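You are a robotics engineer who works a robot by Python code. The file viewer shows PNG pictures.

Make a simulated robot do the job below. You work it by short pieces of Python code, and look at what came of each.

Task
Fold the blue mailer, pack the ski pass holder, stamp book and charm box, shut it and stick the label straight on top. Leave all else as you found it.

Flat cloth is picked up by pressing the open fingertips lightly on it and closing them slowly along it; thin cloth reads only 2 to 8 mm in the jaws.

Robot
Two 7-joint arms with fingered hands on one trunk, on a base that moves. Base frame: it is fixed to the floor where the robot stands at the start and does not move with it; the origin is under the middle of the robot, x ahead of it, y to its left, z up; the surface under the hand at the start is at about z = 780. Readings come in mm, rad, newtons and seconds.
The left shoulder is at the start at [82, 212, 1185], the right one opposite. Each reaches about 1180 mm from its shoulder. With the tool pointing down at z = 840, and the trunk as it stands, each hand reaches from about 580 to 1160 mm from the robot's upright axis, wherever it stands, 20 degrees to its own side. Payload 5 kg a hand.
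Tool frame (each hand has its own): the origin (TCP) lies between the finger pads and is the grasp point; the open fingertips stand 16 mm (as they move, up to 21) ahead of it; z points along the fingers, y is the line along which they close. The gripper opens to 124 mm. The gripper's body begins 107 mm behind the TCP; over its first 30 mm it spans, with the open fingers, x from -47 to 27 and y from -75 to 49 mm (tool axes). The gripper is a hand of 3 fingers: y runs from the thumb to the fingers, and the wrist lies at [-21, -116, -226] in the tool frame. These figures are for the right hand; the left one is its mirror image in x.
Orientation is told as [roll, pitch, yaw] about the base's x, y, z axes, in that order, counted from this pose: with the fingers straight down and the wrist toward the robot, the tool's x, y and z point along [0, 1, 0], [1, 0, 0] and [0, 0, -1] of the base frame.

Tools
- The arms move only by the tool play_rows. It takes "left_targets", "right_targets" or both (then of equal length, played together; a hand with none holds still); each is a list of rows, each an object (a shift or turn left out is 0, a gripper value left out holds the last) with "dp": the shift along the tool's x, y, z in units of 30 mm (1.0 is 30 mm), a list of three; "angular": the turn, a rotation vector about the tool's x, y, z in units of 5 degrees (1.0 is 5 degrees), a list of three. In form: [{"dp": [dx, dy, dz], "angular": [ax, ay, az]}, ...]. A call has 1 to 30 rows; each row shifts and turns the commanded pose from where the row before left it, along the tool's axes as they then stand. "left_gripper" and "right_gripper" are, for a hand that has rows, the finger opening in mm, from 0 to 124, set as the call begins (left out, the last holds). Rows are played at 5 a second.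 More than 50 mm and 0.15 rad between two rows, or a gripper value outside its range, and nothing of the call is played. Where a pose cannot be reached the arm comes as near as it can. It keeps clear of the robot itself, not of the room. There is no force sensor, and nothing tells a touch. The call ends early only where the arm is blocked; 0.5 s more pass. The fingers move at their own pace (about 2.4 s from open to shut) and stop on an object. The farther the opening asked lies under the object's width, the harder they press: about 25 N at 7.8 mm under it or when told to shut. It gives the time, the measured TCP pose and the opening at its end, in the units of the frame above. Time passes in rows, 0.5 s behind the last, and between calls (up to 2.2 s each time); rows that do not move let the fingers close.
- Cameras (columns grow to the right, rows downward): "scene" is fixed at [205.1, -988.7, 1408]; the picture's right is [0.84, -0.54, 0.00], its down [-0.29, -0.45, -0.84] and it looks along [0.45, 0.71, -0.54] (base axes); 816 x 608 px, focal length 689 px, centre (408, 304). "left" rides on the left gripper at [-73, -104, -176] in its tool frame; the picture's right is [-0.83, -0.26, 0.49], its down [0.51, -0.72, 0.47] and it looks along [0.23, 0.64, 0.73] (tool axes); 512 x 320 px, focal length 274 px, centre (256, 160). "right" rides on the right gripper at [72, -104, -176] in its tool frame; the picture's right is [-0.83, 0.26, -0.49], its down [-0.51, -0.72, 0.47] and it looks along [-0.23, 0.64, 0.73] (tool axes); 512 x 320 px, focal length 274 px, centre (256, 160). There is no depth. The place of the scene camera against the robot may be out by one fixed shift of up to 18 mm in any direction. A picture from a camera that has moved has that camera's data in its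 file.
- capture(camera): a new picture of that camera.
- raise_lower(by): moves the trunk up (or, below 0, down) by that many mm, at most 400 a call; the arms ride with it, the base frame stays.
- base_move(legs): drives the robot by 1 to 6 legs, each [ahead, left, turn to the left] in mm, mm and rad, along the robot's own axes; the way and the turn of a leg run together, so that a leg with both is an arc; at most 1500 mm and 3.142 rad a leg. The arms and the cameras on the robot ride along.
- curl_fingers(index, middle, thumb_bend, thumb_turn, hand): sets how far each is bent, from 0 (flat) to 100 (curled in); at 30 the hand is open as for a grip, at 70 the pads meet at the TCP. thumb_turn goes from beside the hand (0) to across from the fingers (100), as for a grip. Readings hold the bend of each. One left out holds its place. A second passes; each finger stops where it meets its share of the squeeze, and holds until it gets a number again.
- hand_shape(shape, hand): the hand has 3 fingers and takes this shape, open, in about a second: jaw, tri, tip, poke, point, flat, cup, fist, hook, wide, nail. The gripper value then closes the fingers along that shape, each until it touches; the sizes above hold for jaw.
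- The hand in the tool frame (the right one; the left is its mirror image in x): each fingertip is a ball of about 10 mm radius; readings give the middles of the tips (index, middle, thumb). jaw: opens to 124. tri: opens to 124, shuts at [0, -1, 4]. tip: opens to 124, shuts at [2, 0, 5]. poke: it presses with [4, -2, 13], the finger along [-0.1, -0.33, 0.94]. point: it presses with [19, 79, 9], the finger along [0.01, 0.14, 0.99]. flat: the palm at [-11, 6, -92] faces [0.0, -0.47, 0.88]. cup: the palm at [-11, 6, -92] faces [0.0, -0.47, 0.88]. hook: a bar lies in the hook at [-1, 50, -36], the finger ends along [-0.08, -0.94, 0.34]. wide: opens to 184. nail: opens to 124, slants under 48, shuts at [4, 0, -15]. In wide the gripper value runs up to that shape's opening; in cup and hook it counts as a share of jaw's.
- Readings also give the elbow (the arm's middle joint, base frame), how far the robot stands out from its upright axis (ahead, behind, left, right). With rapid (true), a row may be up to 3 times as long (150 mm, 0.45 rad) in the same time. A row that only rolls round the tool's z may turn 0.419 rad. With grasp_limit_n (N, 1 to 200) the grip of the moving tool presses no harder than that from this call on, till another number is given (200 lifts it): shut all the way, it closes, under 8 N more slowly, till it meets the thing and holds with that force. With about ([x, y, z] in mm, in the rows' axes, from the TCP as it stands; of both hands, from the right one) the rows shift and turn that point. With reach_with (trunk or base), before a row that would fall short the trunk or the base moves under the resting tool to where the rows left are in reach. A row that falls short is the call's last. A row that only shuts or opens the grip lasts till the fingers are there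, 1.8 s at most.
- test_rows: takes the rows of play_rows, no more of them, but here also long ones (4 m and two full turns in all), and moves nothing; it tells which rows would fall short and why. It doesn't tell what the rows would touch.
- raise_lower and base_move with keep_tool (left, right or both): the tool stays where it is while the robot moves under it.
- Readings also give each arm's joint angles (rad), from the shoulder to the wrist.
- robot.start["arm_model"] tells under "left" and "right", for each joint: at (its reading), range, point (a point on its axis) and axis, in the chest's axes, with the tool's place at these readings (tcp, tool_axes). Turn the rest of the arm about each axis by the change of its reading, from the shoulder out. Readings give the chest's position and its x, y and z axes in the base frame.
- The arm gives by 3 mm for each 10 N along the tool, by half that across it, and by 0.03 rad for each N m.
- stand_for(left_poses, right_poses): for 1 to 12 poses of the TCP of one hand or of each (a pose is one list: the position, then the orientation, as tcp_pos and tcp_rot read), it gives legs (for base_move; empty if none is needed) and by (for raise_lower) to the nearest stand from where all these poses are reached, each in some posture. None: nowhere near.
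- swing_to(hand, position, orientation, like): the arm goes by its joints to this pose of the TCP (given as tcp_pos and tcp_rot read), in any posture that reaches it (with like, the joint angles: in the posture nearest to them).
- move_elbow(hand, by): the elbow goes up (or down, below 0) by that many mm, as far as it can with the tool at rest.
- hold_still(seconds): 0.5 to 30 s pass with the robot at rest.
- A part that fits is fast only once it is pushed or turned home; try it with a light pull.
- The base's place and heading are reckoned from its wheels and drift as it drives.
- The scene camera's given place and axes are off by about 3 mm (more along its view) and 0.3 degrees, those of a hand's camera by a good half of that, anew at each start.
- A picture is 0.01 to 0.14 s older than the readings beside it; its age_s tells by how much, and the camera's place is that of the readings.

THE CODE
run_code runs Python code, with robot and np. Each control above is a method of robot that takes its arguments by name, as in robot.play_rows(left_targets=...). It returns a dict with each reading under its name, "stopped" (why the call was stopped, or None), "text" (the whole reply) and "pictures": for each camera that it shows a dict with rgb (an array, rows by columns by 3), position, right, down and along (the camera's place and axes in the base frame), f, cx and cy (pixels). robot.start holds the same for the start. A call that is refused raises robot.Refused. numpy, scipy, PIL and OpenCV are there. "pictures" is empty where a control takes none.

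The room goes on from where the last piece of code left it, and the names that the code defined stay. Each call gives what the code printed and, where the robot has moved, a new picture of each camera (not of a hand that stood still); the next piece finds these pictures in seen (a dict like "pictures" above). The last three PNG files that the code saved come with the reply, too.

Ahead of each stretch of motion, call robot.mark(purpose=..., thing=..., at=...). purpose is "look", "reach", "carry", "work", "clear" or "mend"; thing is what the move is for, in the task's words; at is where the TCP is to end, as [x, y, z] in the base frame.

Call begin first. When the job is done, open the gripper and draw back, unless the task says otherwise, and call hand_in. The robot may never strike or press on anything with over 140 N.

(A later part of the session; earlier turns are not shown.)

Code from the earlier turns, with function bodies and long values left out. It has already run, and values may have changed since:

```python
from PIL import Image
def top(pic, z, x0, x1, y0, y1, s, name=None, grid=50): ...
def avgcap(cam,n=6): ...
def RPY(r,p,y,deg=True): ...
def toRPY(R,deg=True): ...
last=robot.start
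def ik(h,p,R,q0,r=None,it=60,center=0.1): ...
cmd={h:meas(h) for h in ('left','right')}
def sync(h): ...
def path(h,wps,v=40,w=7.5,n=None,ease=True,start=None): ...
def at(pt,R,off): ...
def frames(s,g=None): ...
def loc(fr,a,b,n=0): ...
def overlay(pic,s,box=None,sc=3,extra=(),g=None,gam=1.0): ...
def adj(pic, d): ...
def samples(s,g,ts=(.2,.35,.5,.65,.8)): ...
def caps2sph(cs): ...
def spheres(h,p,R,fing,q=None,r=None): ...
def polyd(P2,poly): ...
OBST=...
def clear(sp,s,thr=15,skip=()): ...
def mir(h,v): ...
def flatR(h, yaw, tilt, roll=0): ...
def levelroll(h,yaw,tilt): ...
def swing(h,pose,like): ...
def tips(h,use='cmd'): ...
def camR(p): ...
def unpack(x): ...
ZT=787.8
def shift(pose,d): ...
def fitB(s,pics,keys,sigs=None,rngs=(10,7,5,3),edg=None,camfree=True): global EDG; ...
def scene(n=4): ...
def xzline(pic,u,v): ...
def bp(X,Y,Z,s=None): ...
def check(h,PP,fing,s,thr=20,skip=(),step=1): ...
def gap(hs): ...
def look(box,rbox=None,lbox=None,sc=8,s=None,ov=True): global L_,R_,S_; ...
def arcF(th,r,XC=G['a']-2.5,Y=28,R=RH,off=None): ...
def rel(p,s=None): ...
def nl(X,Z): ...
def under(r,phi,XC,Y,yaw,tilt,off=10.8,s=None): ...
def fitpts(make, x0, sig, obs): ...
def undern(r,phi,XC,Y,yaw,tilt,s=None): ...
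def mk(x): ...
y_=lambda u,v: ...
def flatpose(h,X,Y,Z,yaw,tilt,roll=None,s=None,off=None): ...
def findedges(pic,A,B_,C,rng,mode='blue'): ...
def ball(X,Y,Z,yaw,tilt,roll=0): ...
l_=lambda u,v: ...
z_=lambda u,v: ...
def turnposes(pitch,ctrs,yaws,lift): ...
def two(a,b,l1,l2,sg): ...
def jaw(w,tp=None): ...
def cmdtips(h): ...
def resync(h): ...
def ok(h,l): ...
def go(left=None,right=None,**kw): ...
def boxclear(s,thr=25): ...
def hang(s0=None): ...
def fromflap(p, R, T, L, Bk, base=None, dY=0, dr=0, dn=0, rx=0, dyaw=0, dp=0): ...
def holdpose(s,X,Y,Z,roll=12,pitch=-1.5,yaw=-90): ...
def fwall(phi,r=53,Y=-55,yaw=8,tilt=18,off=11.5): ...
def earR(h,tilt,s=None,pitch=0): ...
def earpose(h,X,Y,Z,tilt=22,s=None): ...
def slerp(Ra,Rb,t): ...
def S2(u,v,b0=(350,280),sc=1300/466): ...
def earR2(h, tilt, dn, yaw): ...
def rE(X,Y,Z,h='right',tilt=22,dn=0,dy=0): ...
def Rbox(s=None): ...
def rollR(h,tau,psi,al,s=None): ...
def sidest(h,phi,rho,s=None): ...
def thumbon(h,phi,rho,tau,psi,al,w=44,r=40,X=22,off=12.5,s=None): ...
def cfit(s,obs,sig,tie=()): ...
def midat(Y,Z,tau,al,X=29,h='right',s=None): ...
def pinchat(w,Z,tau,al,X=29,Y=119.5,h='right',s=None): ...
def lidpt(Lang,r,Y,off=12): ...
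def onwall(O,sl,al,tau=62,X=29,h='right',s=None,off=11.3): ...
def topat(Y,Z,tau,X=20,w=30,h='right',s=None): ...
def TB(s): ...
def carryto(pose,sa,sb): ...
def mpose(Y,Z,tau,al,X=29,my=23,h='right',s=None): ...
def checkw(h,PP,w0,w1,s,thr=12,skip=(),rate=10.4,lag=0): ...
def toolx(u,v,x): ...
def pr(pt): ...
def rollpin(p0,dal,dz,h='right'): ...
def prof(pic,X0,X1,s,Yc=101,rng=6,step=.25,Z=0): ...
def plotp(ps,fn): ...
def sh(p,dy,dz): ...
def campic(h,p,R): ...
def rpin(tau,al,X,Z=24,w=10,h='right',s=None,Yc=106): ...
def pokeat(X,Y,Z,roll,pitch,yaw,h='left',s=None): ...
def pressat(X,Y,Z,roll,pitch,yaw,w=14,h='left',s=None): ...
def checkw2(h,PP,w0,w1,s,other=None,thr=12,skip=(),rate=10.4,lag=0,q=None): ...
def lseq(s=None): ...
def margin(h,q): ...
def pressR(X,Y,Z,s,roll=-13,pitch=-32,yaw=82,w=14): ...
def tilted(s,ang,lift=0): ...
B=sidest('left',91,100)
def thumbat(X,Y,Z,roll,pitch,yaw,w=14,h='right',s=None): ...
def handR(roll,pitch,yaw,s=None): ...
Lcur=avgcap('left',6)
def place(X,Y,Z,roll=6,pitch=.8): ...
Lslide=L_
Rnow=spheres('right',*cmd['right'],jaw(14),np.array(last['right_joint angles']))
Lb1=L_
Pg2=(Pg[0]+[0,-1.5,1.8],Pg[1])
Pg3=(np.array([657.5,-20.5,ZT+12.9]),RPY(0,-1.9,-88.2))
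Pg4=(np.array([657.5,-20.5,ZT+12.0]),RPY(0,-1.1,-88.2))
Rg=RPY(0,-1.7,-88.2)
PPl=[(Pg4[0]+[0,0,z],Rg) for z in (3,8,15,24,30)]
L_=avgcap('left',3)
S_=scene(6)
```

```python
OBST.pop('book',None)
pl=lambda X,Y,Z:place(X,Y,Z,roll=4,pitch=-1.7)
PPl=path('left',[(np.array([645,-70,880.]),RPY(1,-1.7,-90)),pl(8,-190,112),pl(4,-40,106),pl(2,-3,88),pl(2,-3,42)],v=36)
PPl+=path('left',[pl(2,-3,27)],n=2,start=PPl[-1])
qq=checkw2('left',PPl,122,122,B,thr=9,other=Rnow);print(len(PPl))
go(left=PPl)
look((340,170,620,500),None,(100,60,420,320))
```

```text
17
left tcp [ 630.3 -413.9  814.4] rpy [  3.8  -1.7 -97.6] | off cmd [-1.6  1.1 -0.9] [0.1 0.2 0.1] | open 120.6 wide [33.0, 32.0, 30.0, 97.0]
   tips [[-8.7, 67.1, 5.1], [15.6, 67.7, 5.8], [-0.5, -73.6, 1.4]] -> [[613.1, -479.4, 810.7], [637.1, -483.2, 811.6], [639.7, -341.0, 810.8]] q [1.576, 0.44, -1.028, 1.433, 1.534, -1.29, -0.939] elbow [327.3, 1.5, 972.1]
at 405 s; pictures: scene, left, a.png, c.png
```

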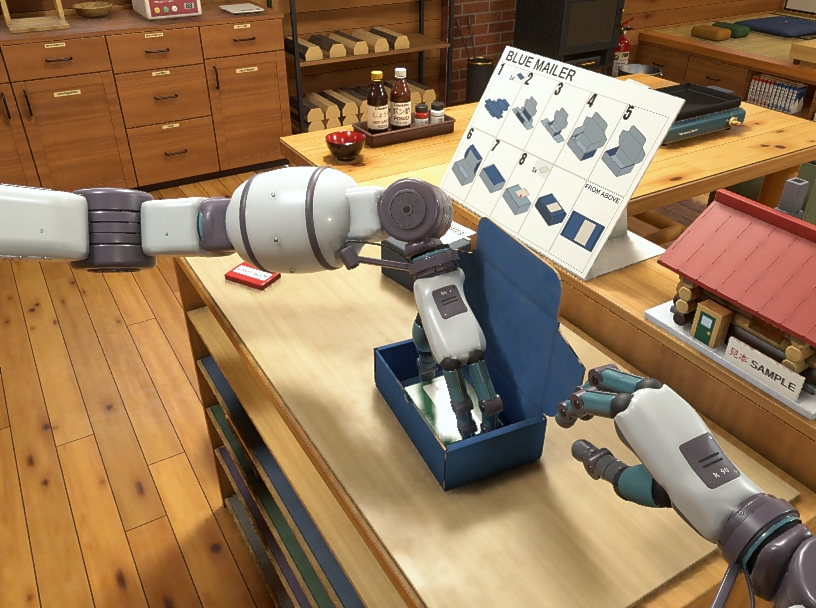

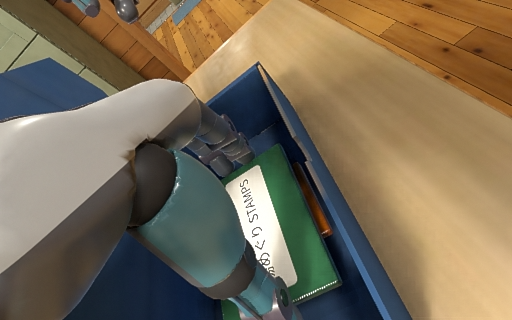

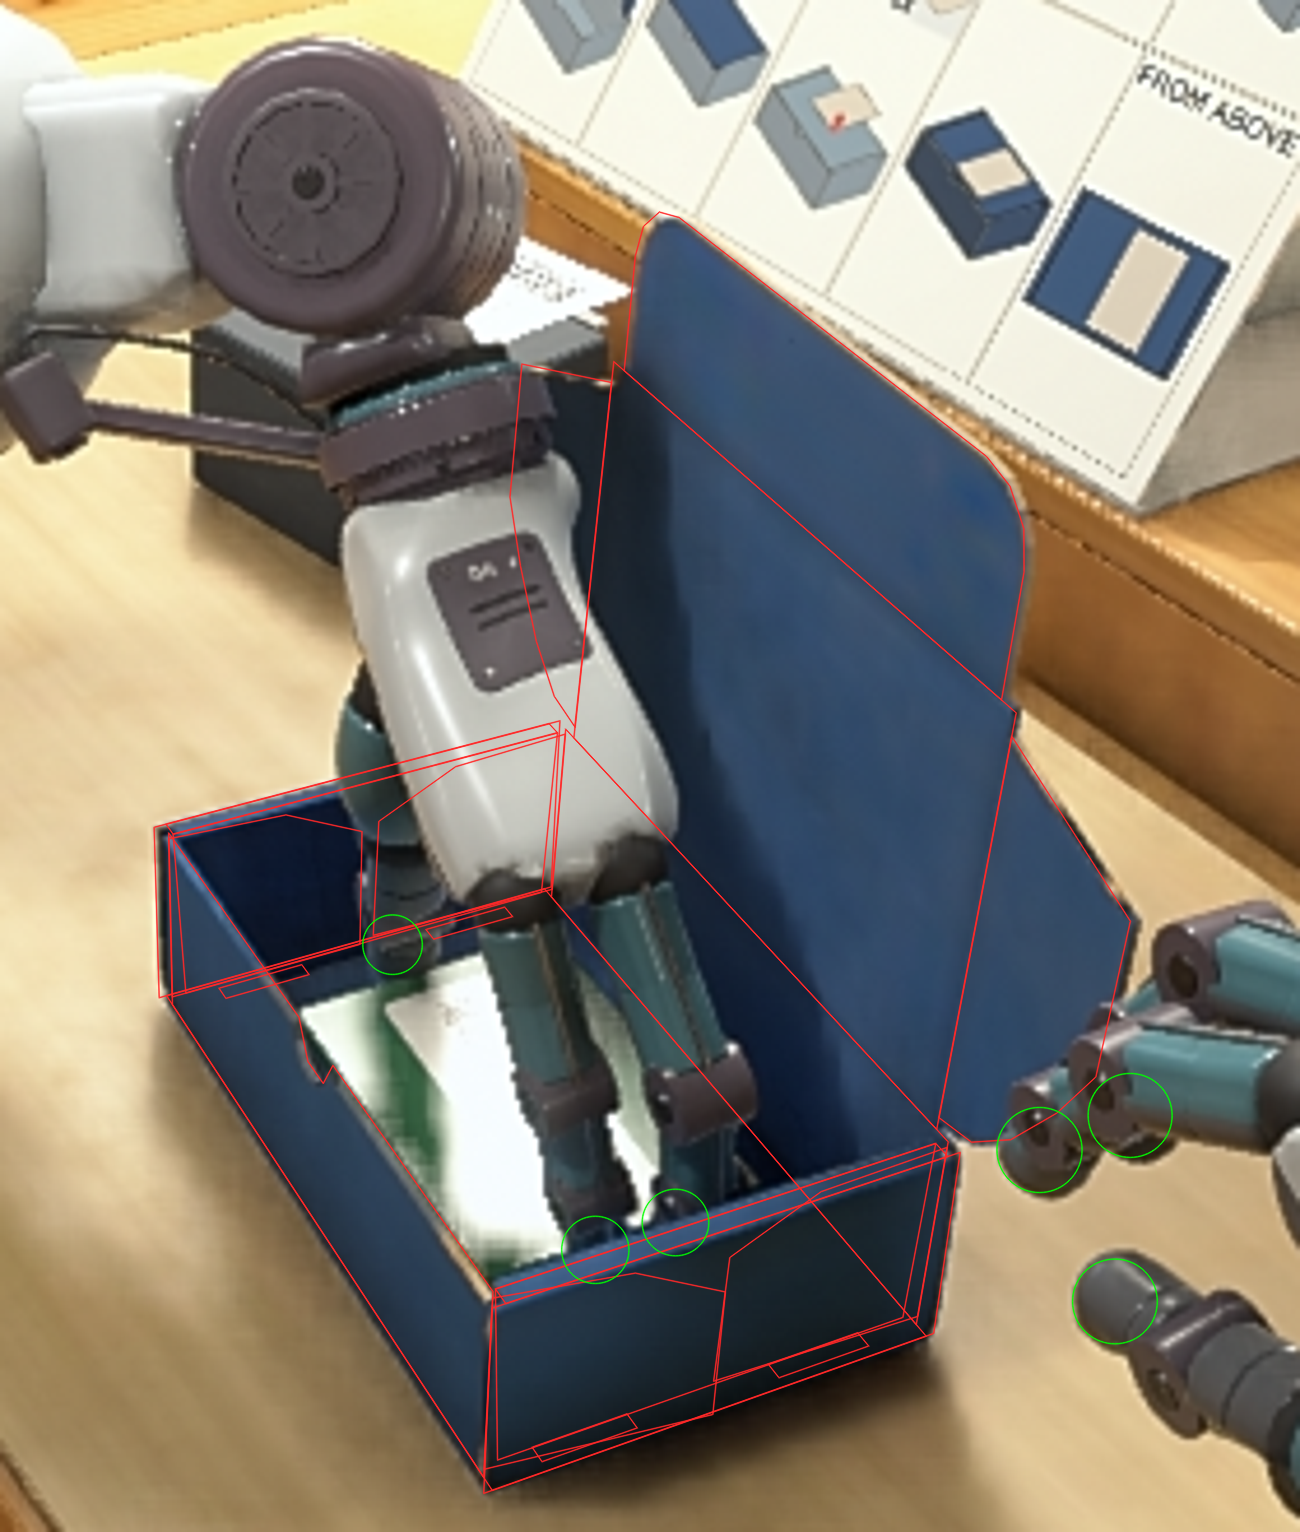

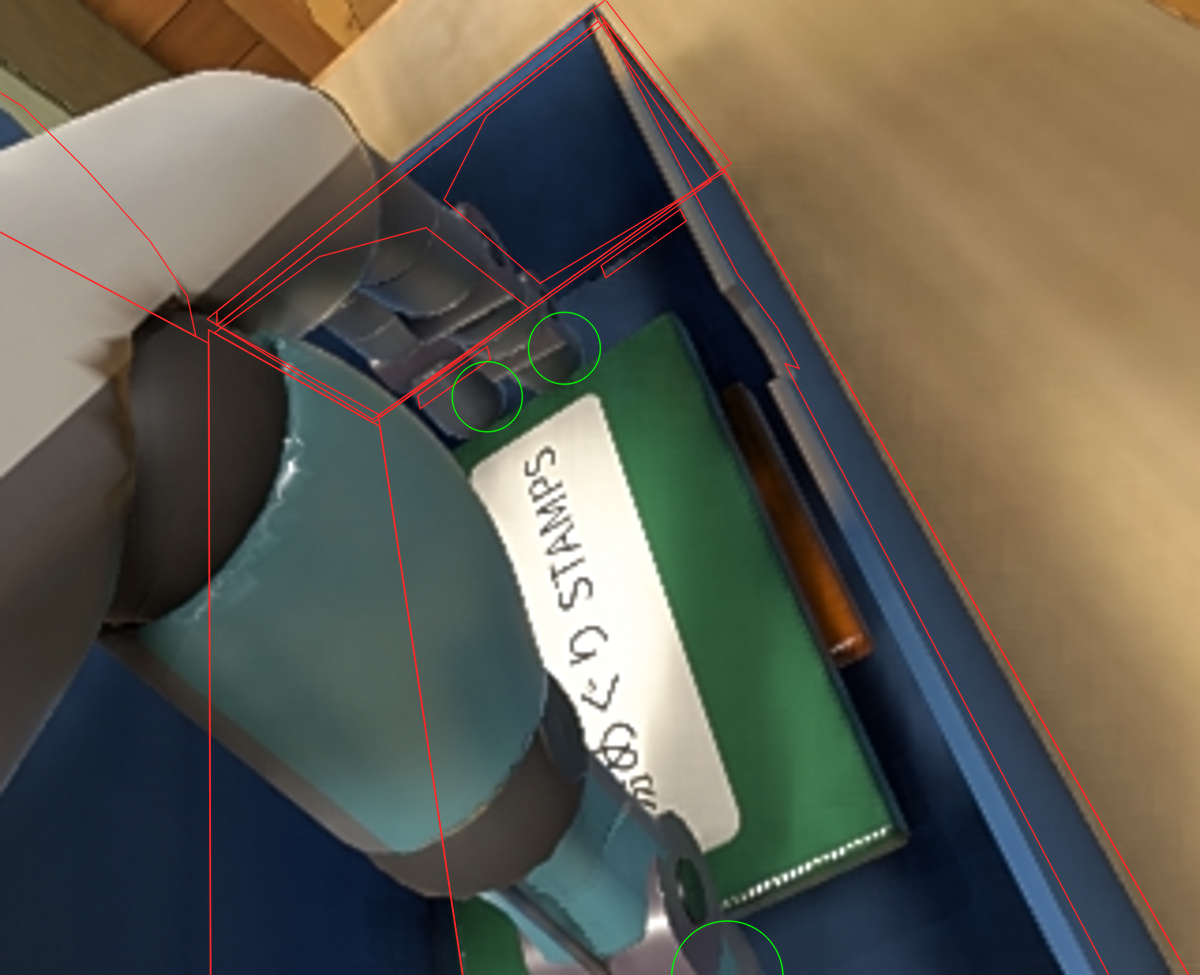

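```python
ims=[top(p,799,490,610,15,150,4) for p in (Lslide,Lb1,Lcur)]
Image.fromarray(np.hstack(ims)).save('a.png')
```

```text
at 405 s; pictures: a.png
```

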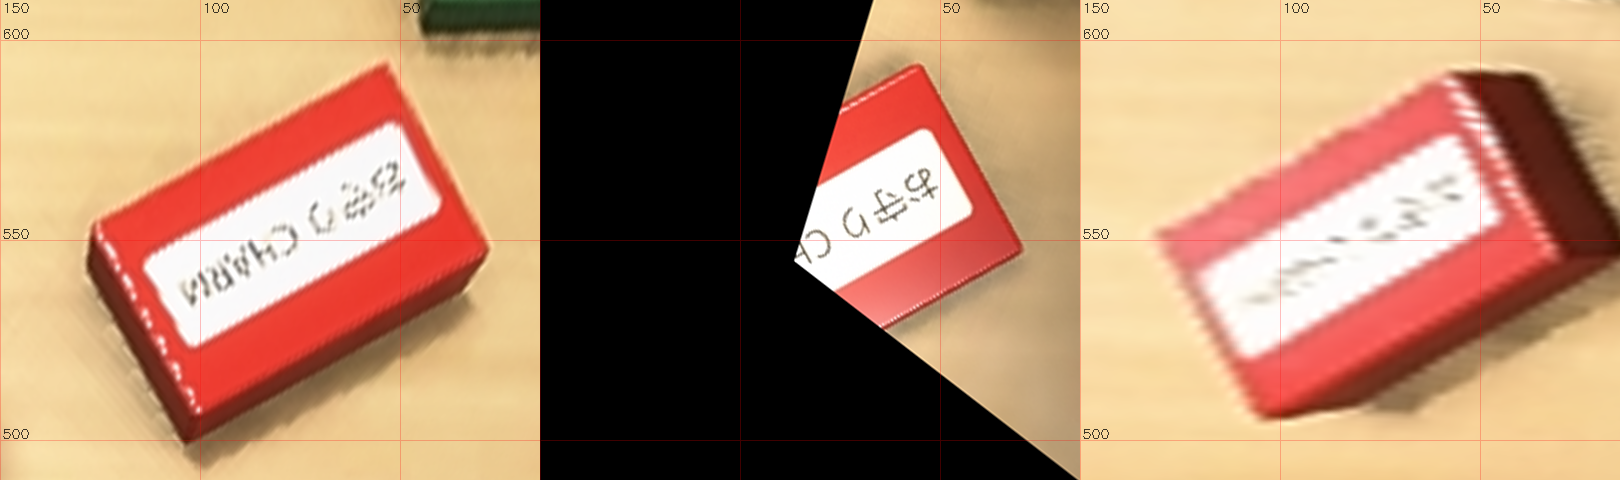

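```python
Pd=pl(2,-3,25)
robot.mark(purpose='clear',thing='stamp book',at=bp(2,-3,100).tolist())
go(left=[Pd,Pd,(Pd[0]+[0,0,8],Pd[1]),(Pd[0]+[0,0,30],Pd[1])],lg=132,quiet=True)
Pg=(np.array([548.5,77.7,ZT+13.6]),RPY(0,-1.2,-60.8))
Pu=(Pg[0]+[0,0,32],Pg[1])
PPl=path('left',[pl(6,-5,100),pl(20,-130,112),(np.array([570,-20,880.]),RPY(0,-1.2,-68)),(Pg[0]+[0,-6,52],Pg[1]),Pu],v=42)
robot.mark(purpose='reach',thing='charm box',at=Pg[0].tolist())
qq=checkw2('left',PPl,132,100,B,thr=10,other=Rnow);print(len(PPl))
go(left=PPl,lg=100)
S_=scene();L_=avgcap('left',4)
top(L_,799.8,490,610,15,150,6,'a.png')
overlay(S_,B,(340,300,580,500),5,[]).save('b.png')
```

```text
15
left tcp [549.9  75.6 833.6] rpy [ -0.3  -1.5 -60.7] | off cmd [ 1.4 -2.1  0.2] [-0.5  0.1  0.1] | open 99.4 wide [38.0, 38.0, 38.0, 98.0]
   tips [[-7.2, 58.8, 4.6], [16.2, 59.3, 4.8], [0.1, -60.2, 4.0]] -> [[572.4, 20.7, 830.6], [593.1, 31.7, 830.3], [520.5, 128.0, 828.0]] q [1.239, 1.237, -0.737, 1.602, 1.843, -1.126, -0.927] elbow [71.9, 267.0, 1066.1]
at 410 s; pictures: scene, left, a.png, b.png
```

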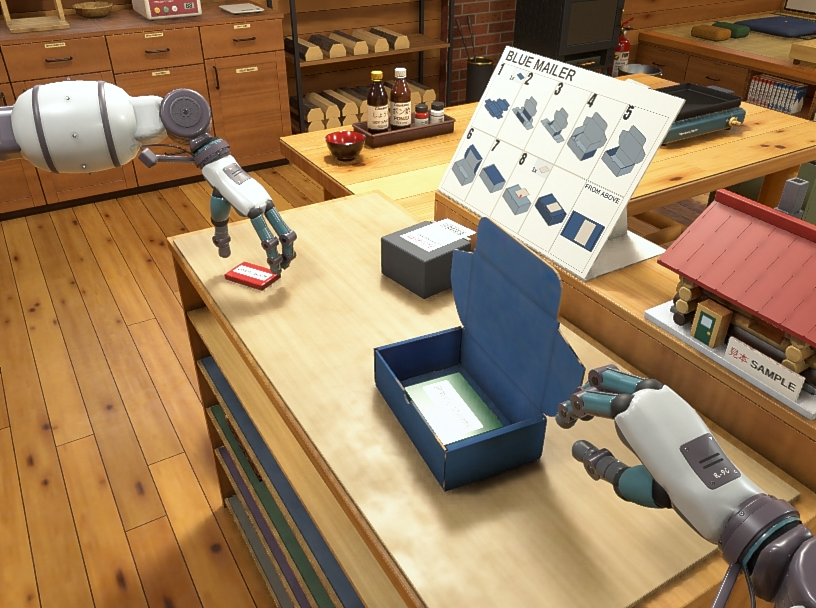

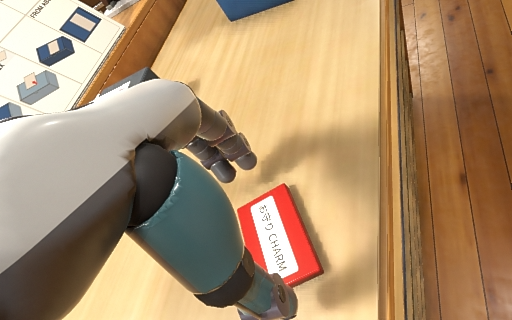

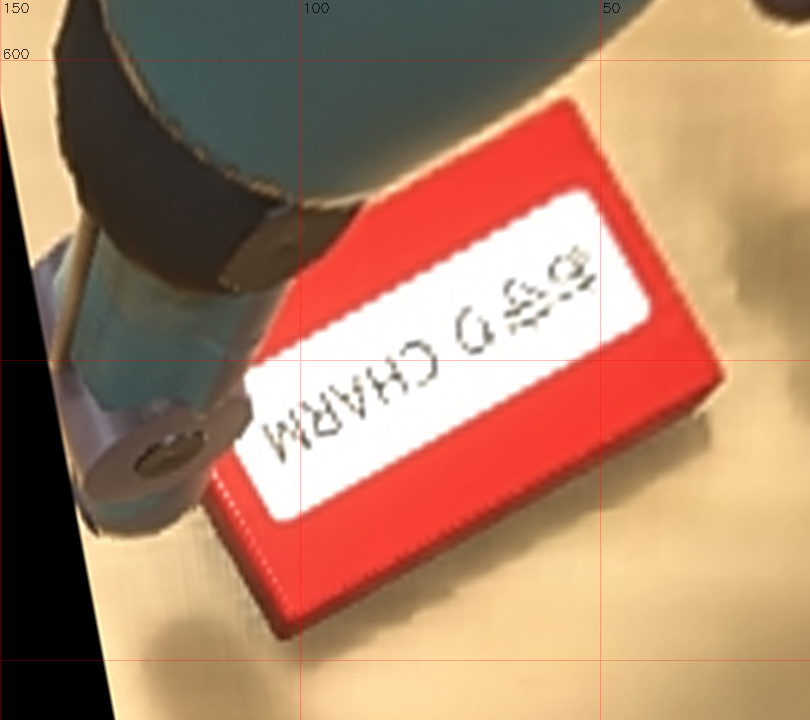

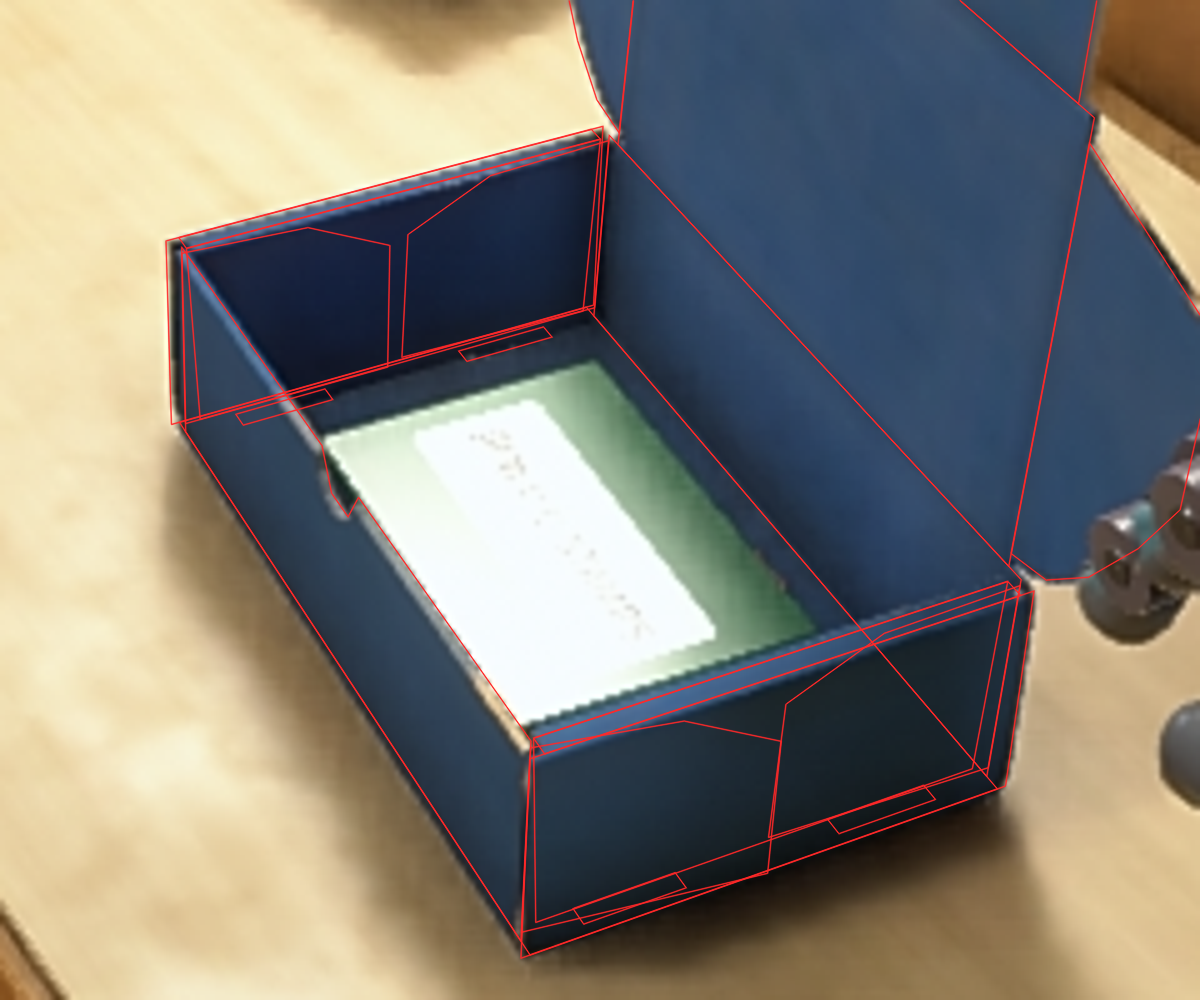

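```python
Pg=(np.array([548.3,77.7,ZT+13.8]),RPY(0,-0.9,-60.8))
go(left=path('left',[Pg],n=3),quiet=True)
go(left=[Pg]*3,lg=68,grasp_limit_n=14)
print([(t-[0,0,ZT]).round(1) for t in tips('left','meas')])
robot.mark(purpose='carry',thing='charm box',at=bp(0,0,35).tolist())
go(left=[(Pg[0]+d,Pg[1]) for d in ([0,0,4],[0,0,12],[2,-4,24],[5,-12,34])])
L_=avgcap('left',3);overlay(L_,None,(150,100,400,320),4,[]).save('b.png')
```

```text
left tcp [546.9  78.  803.3] rpy [ -0.1  -0.6 -60.7] | off cmd [-1.4  0.3  1.7] [0.3 0.2 0.1] | open 80.9 wide [45.0, 44.0, 44.0, 99.0]
   tips [[-8.3, 49.4, 5.0], [15.4, 49.5, 5.0], [0.3, -51.7, 3.3]] -> [[563.9, 30.8, 798.8], [584.6, 42.3, 798.8], [521.9, 123.2, 799.5]] q [1.21, 1.222, -0.745, 1.585, 1.815, -1.101, -0.946] elbow [77.1, 267.3, 1056.6]
[array([563.9,  30.8,  11. ]), array([584.6,  42.3,  11. ]), array([521.9, 123.2,  11.7])]
left tcp [553.7  65.7 836.5] rpy [ -0.1  -0.7 -60.7] | off cmd [0.4 0.  0.9] [0.1 0.1 0.1] | open 80.1 wide [45.0, 45.0, 44.0, 99.0]
   tips [[-8.5, 47.7, 4.7], [15.2, 48.9, 4.2], [0.3, -51.7, 3.3]] -> [[569.7, 19.9, 832.4], [590.9, 30.5, 832.9], [528.7, 110.9, 832.5]] q [1.25, 1.216, -0.73, 1.609, 1.803, -1.143, -0.892] elbow [79.9, 265.2, 1058.0]
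at 414 s; pictures: scene, left, b.png
```

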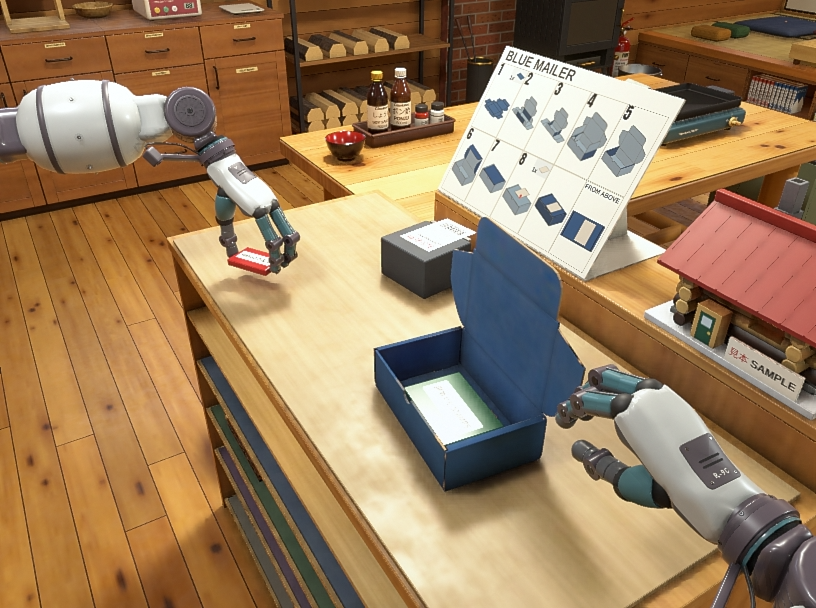

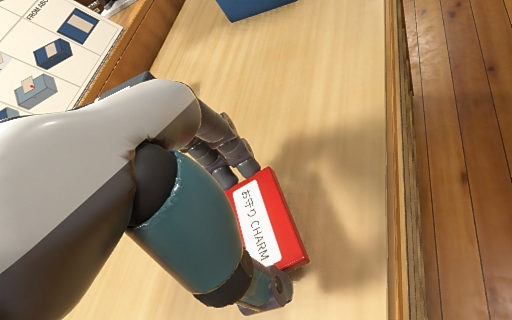

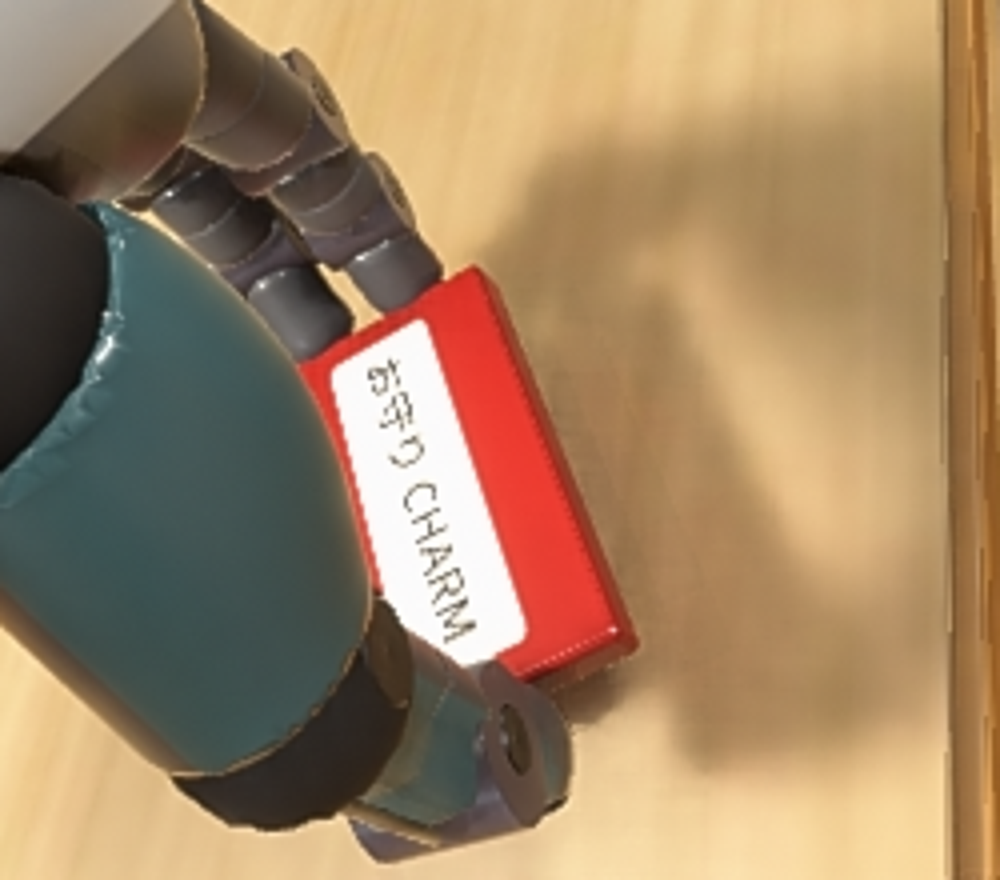

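```python
OBST.pop('charm',None)
pl=lambda X,Y,Z:place(X,Y,Z,roll=3,pitch=-.7)
PPl=path('left',[(np.array([585,-60,885.]),RPY(1,-.7,-73)),pl(12,-190,114),pl(5,-40,106),pl(3,-3,88),pl(3,-3,50)],v=42)
PPl+=path('left',[pl(3,-3,35)],n=2,start=PPl[-1])
qq=checkw2('left',PPl,80,80,B,thr=9,other=Rnow);print(len(PPl))
go(left=PPl)
look((340,170,620,500),None,(100,60,420,320))
```

```text
17
left tcp [ 632.4 -414.8  824.2] rpy [  2.9  -0.5 -97.5] | off cmd [1.5 0.  0.9] [0.2 0.  0.2] | open 79.8 wide [45.0, 45.0, 44.0, 99.0]
   tips [[-8.5, 47.7, 4.7], [14.8, 48.0, 4.7], [-0.7, -52.0, 4.1]] -> [[618.0, -461.0, 819.5], [641.0, -464.4, 820.6], [638.7, -363.2, 819.7]] q [1.583, 0.426, -1.018, 1.421, 1.524, -1.328, -0.922] elbow [335.2, -5.9, 973.7]
at 417 s; pictures: scene, left, a.png, c.png
```

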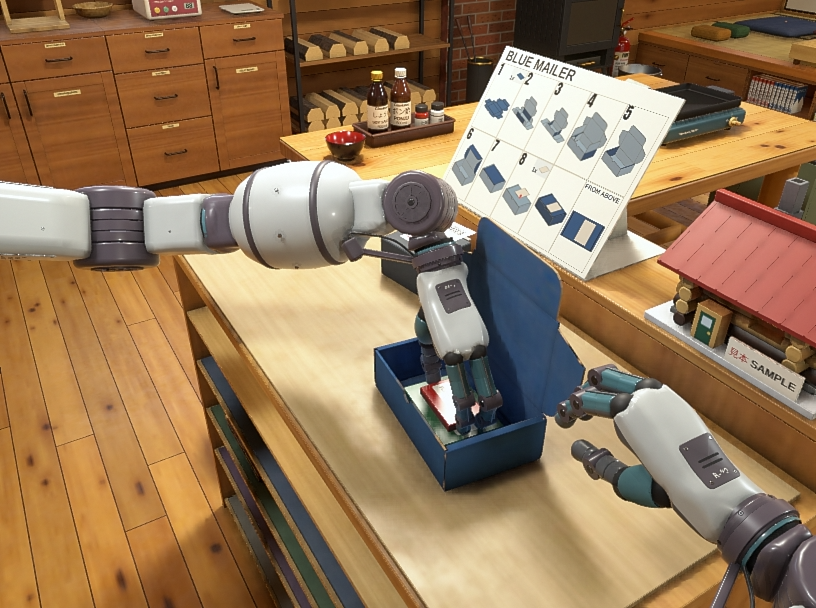

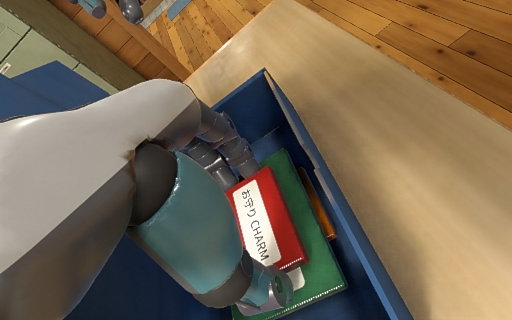

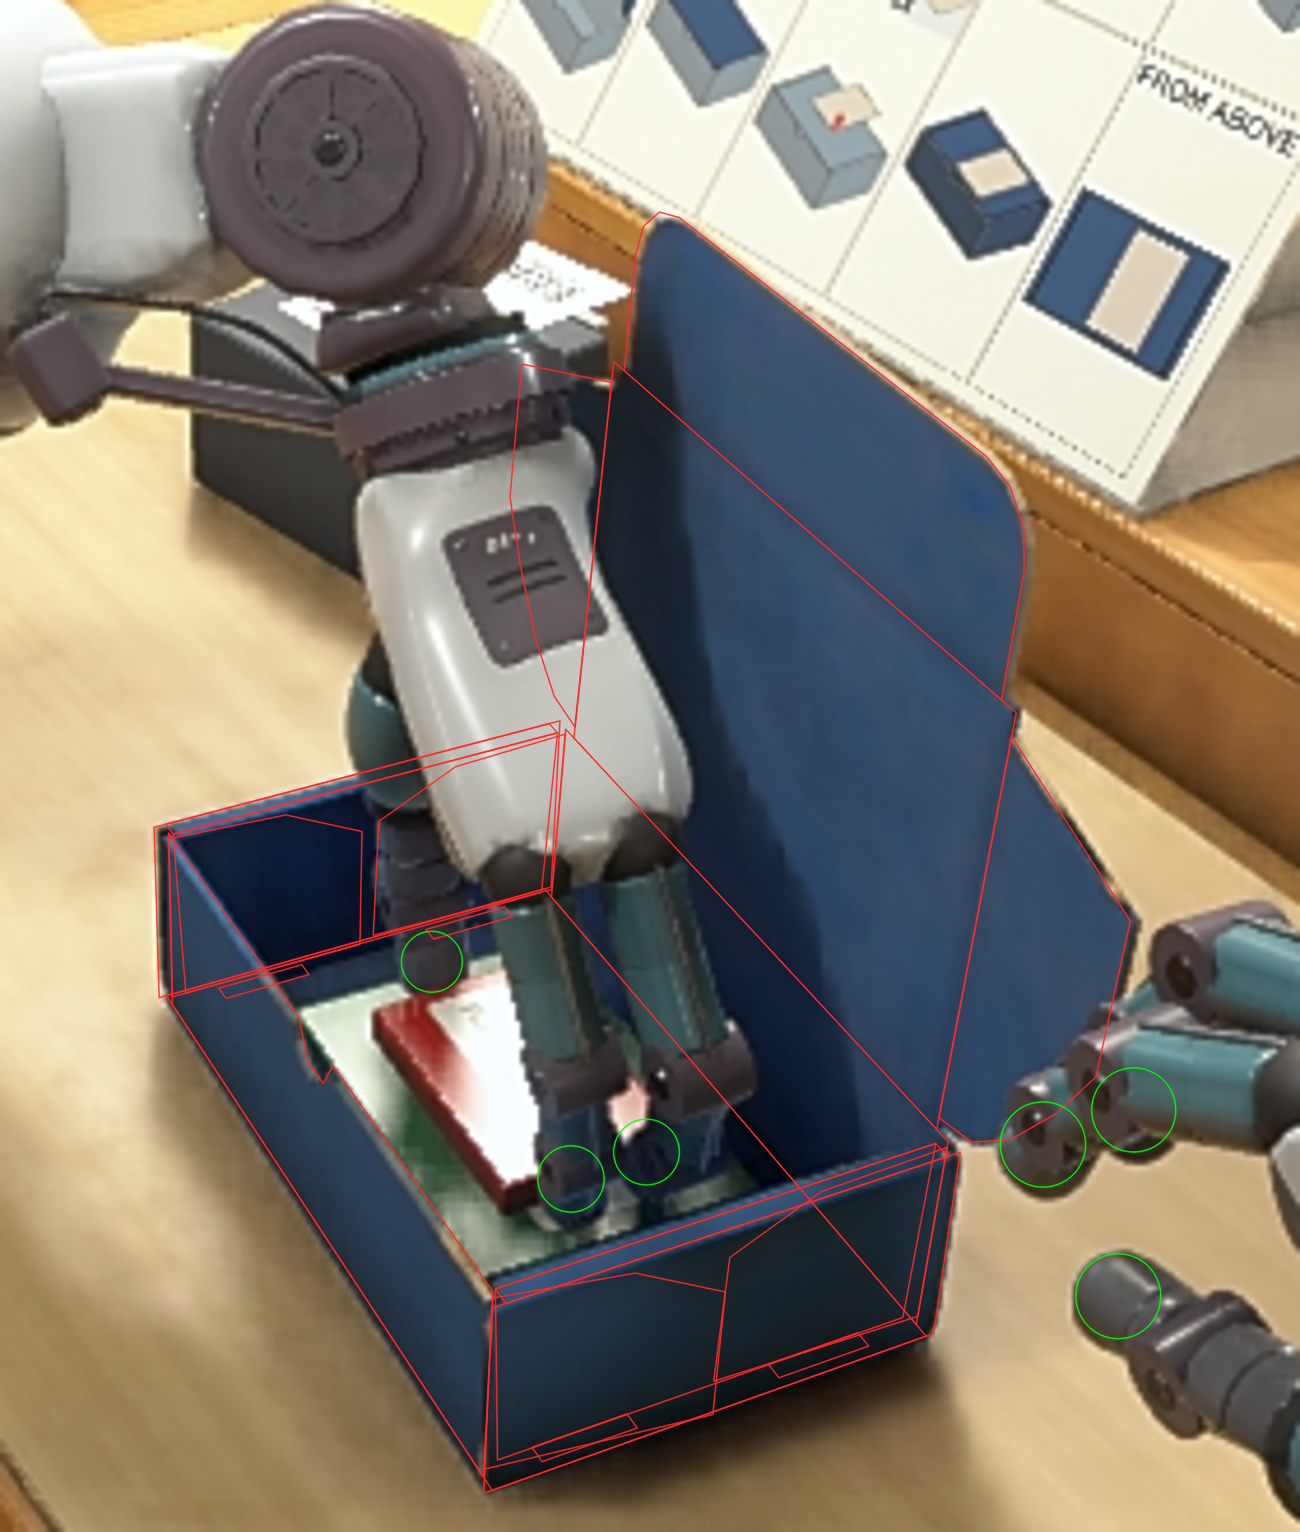

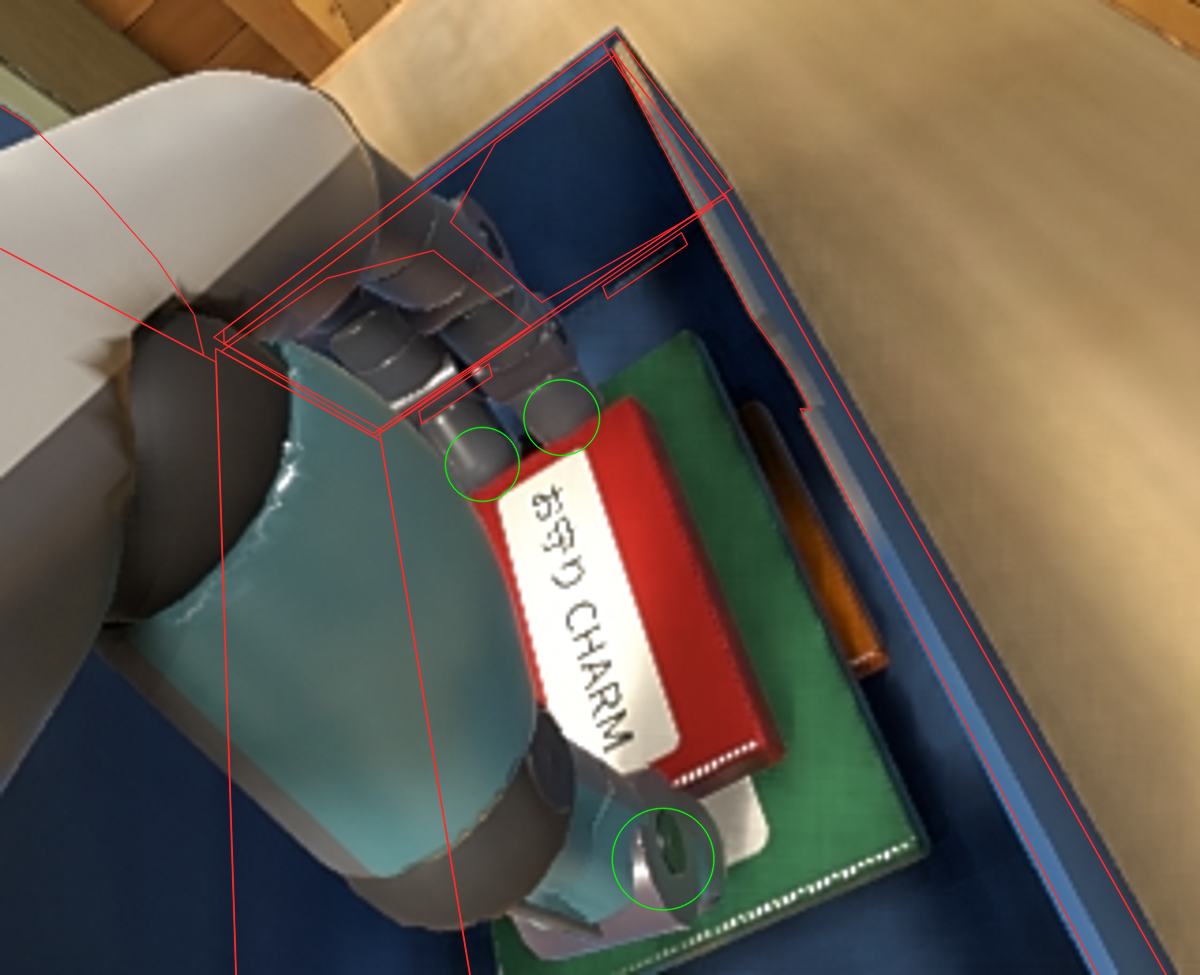

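```python
OBST['load']=((575,-490,700),(690,-345,819))
def st(**kw):
    s=dict(B)
    if 'W' in kw: w=kw.pop('W');s['W+']=s['W-']=w
    s.update(kw);return s
def fpt(s,f,Y,off=0): return loc(frames(s)['T'],f,Y,-.7-off)      # off>0: outer side
def lpt(s,r,Y,off=0): return loc(frames(s)['L'],r,Y,-.7-off)
def wpt(s,h,o,r,off=0): return loc(frames(s)['W+' if h=='right' else 'W-'],o,r,-.7-off)
def hR(h,roll,pitch,yaw,s=None):
    k=1 if h=='right' else -1
    return handR(roll*k,pitch,yaw*k,s)
def fpinch(T,pitch,L=0,f=44,Y=-5): return at(fpt(st(T=T,L=L),f,Y),handR(0,pitch,0),(0,0,4))
def tipsat(h,P,w):
    return np.array([mir(h,np.array(t)) for t in ([8.5,w/2+10,4.7],[-16,w/2+10,4.7],[0,-w/2-10.5,3.2])])@P[1].T+P[0]
qL=np.array(last['left_joint angles']);qR=np.array(last['right_joint angles'])
def scan(h,items,q,thr=8,other=None,skip=()):
    out=[]
    for P_,w,s in items:
        q,e=ik(h,*P_,q,center=.02,it=80);sp=spheres(h,*P_,jaw(w),q);out.append(sp)
        print(rel(P_[0]).round(0),toRPY(P_[1]).round(0),round(e,1),q.round(2),clear(sp,s,thr,skip),gap([sp,other]) if other else '')
    return q,out
it=[((bp(10,-5,150),handR(0,0,-60)),40,B),((bp(-40,-5,275),handR(0,-5,-15)),30,B)]+[(fpinch(T,p),3,st(T=T,L=0)) for T,p in ((0,-5),(40,-35),(80,-60),(110,-72))]
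q,_=scan('left',it,qL,skip=('T',))
print()
def wpinch(h,W,yaw,o=41,r=88,roll=68,L=0,T=90): return at(wpt(st(W=W,L=L),h,o,r),hR(h,roll,0,yaw),(0,0,4))
it=[((bp(-45,200,160),slerp(cmd['right'][1],hR('right',68,0,0),.5)),24,B),((bp(-70,185,155),hR('right',68,0,0)),24,B)]+[(wpinch('right',W,y),3,st(W=W,L=0,T=90)) for W,y in ((0,0),(40,-25),(80,-40),(110,-42))]
q,_=scan('right',it,qR,skip=('W+',))
```

```text
[ 10.  -5. 150.] [  0.   0. -68.] 0.0 [ 1.8  0.5 -1.1  1.6  1.4 -1.2 -0.2] {} 
[-40.  -5. 275.] [  0.  -5. -23.] 0.0 [ 2.   0.5 -1.2  1.7  1.  -1.3  0.8] {} 
[-73.  -5. 242.] [-0. -5. -8.] 0.0 [ 2.   0.5 -1.4  1.6  0.9 -1.4  1.1] {} 
[-42.  -5. 232.] [ -0. -35.  -8.] 0.0 [ 1.8  0.6 -1.3  2.   0.2 -1.3  1.3] {} 
[-25.  -5. 205.] [  0. -60.  -8.] 0.0 [ 1.4  0.6 -1.2  2.  -0.6 -1.1  1.4] {} 
[-26.  -5. 182.] [ -0. -72.  -8.] 0.0 [ 1.2  0.5 -1.1  2.  -1.  -1.   1.5] {} 

[-45. 200. 160.] [ 54. -37.  20.] 0.0 [ 1.   0.6 -0.1  1.5  1.9 -1.1 -0.5] {} 
[-70. 185. 155.] [68.  0. -8.] 0.0 [ 1.   0.8 -0.3  1.7  1.5 -0.8  0.7] {} 
[-71. 144. 154.] [68.  0. -8.] 0.0 [ 1.   0.7 -0.3  1.7  1.4 -0.8  0.8] {} 
[-43. 134. 155.] [ 68.   0. -33.] 0.0 [ 0.8  0.5 -0.2  2.   0.5 -0.9  1.5] {} 
[-27. 110. 155.] [ 68.   0. -48.] 0.0 [ 0.8  0.3 -0.2  2.1  0.  -1.1  1.6] {} 
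[-29.  88. 155.] [ 68.   0. -50.] 0.0 [ 0.8  0.2 -0.2  2.1 -0.1 -1.1  1.7] {}
at 417 s; pictures: none, as the robot has not moved
```

```python
print([np.round(j['range'],2).tolist() for j in robot.start['arm_model']['left']['joints']] if 'joints' in robot.start['arm_model']['left'] else robot.start['arm_model']['left'].keys())
Pd=cmd['left']
Pu=(Pd[0]+[0,0,34],Pd[1])
hovL=at(fpt(B,56.4+22,-5),handR(0,-5,0),(0,0,4))
PPl=path('left',[(bp(16,-5,150),handR(2,0,-62)),(bp(-5,-5,262),handR(0,-4,-22)),(bp(-45,-5,284),handR(0,-5,-6)),hovL],v=36,w=8,start=Pu)
stR=(wpt(B,'right',52+30,88),hR('right',68,0,0))
PPr=path('right',[(bp(-48,205,158),slerp(cmd['right'][1],stR[1],.55)),stR],w=8)
print(len(PPl),len(PPr))
qq=checkw2('left',PPl,94,26,B,thr=12);qq=checkw2('right',PPr,14,26,B,thr=14)
robot.mark(purpose='clear',thing='charm box',at=Pu[0].tolist())
go(left=[Pd,(Pd[0]+[0,0,8],Pd[1]),Pu],lg=94,quiet=True)
robot.mark(purpose='reach',thing='tuck flap and right wing of the blue mailer',at=hovL[0].tolist())
go(left=PPl,right=PPr,lg=26,rg=26)
look((340,150,660,500),(100,80,420,320),(100,80,420,320))
```

```text
dict_keys(['at', 'range', 'point', 'axis', 'slides', 'tcp', 'tool_axes'])
13 13
left tcp [ 709.6 -424.9 1064.6] rpy [ 0.  -4.8 -7.8] | off cmd [-0.8 -1.3  0.3] [ 0.   0.2 -0.1] | open 25.9 wide [62.0, 62.0, 62.0, 100.0]
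   tips [[-8.2, 21.9, 4.9], [14.6, 22.2, 5.2], [-0.1, -24.4, 3.1]] -> [[730.5, -436.1, 1061.5], [733.9, -413.5, 1061.3], [685.8, -421.7, 1059.5]] q [1.873, 0.365, -1.031, 1.627, 0.747, -1.583, 0.869] elbow [386.3, -35.5, 1091.4]
right tcp [ 681.9 -607.4  938.7] rpy [68.2  0.1 -7.5] | off cmd [ 1.1 -0.1 -1.9] [0.2 0.  0.2] | open 24.2 wide [61.0, 62.0, 62.0, 100.0]
   tips [[9.0, 22.8, 4.7], [-16.6, 23.0, 5.0], [0.4, -23.3, 3.9]] -> [[705.5, -602.7, 945.3], [704.5, -611.9, 921.4], [659.3, -600.6, 937.6]] q [1.576, 1.107, -1.246, 1.695, 2.138, -0.253, 0.475] elbow [152.2, -1010.7, 1068.8]
at 422 s; pictures: scene, right, left, a.png, b.png, c.png
```

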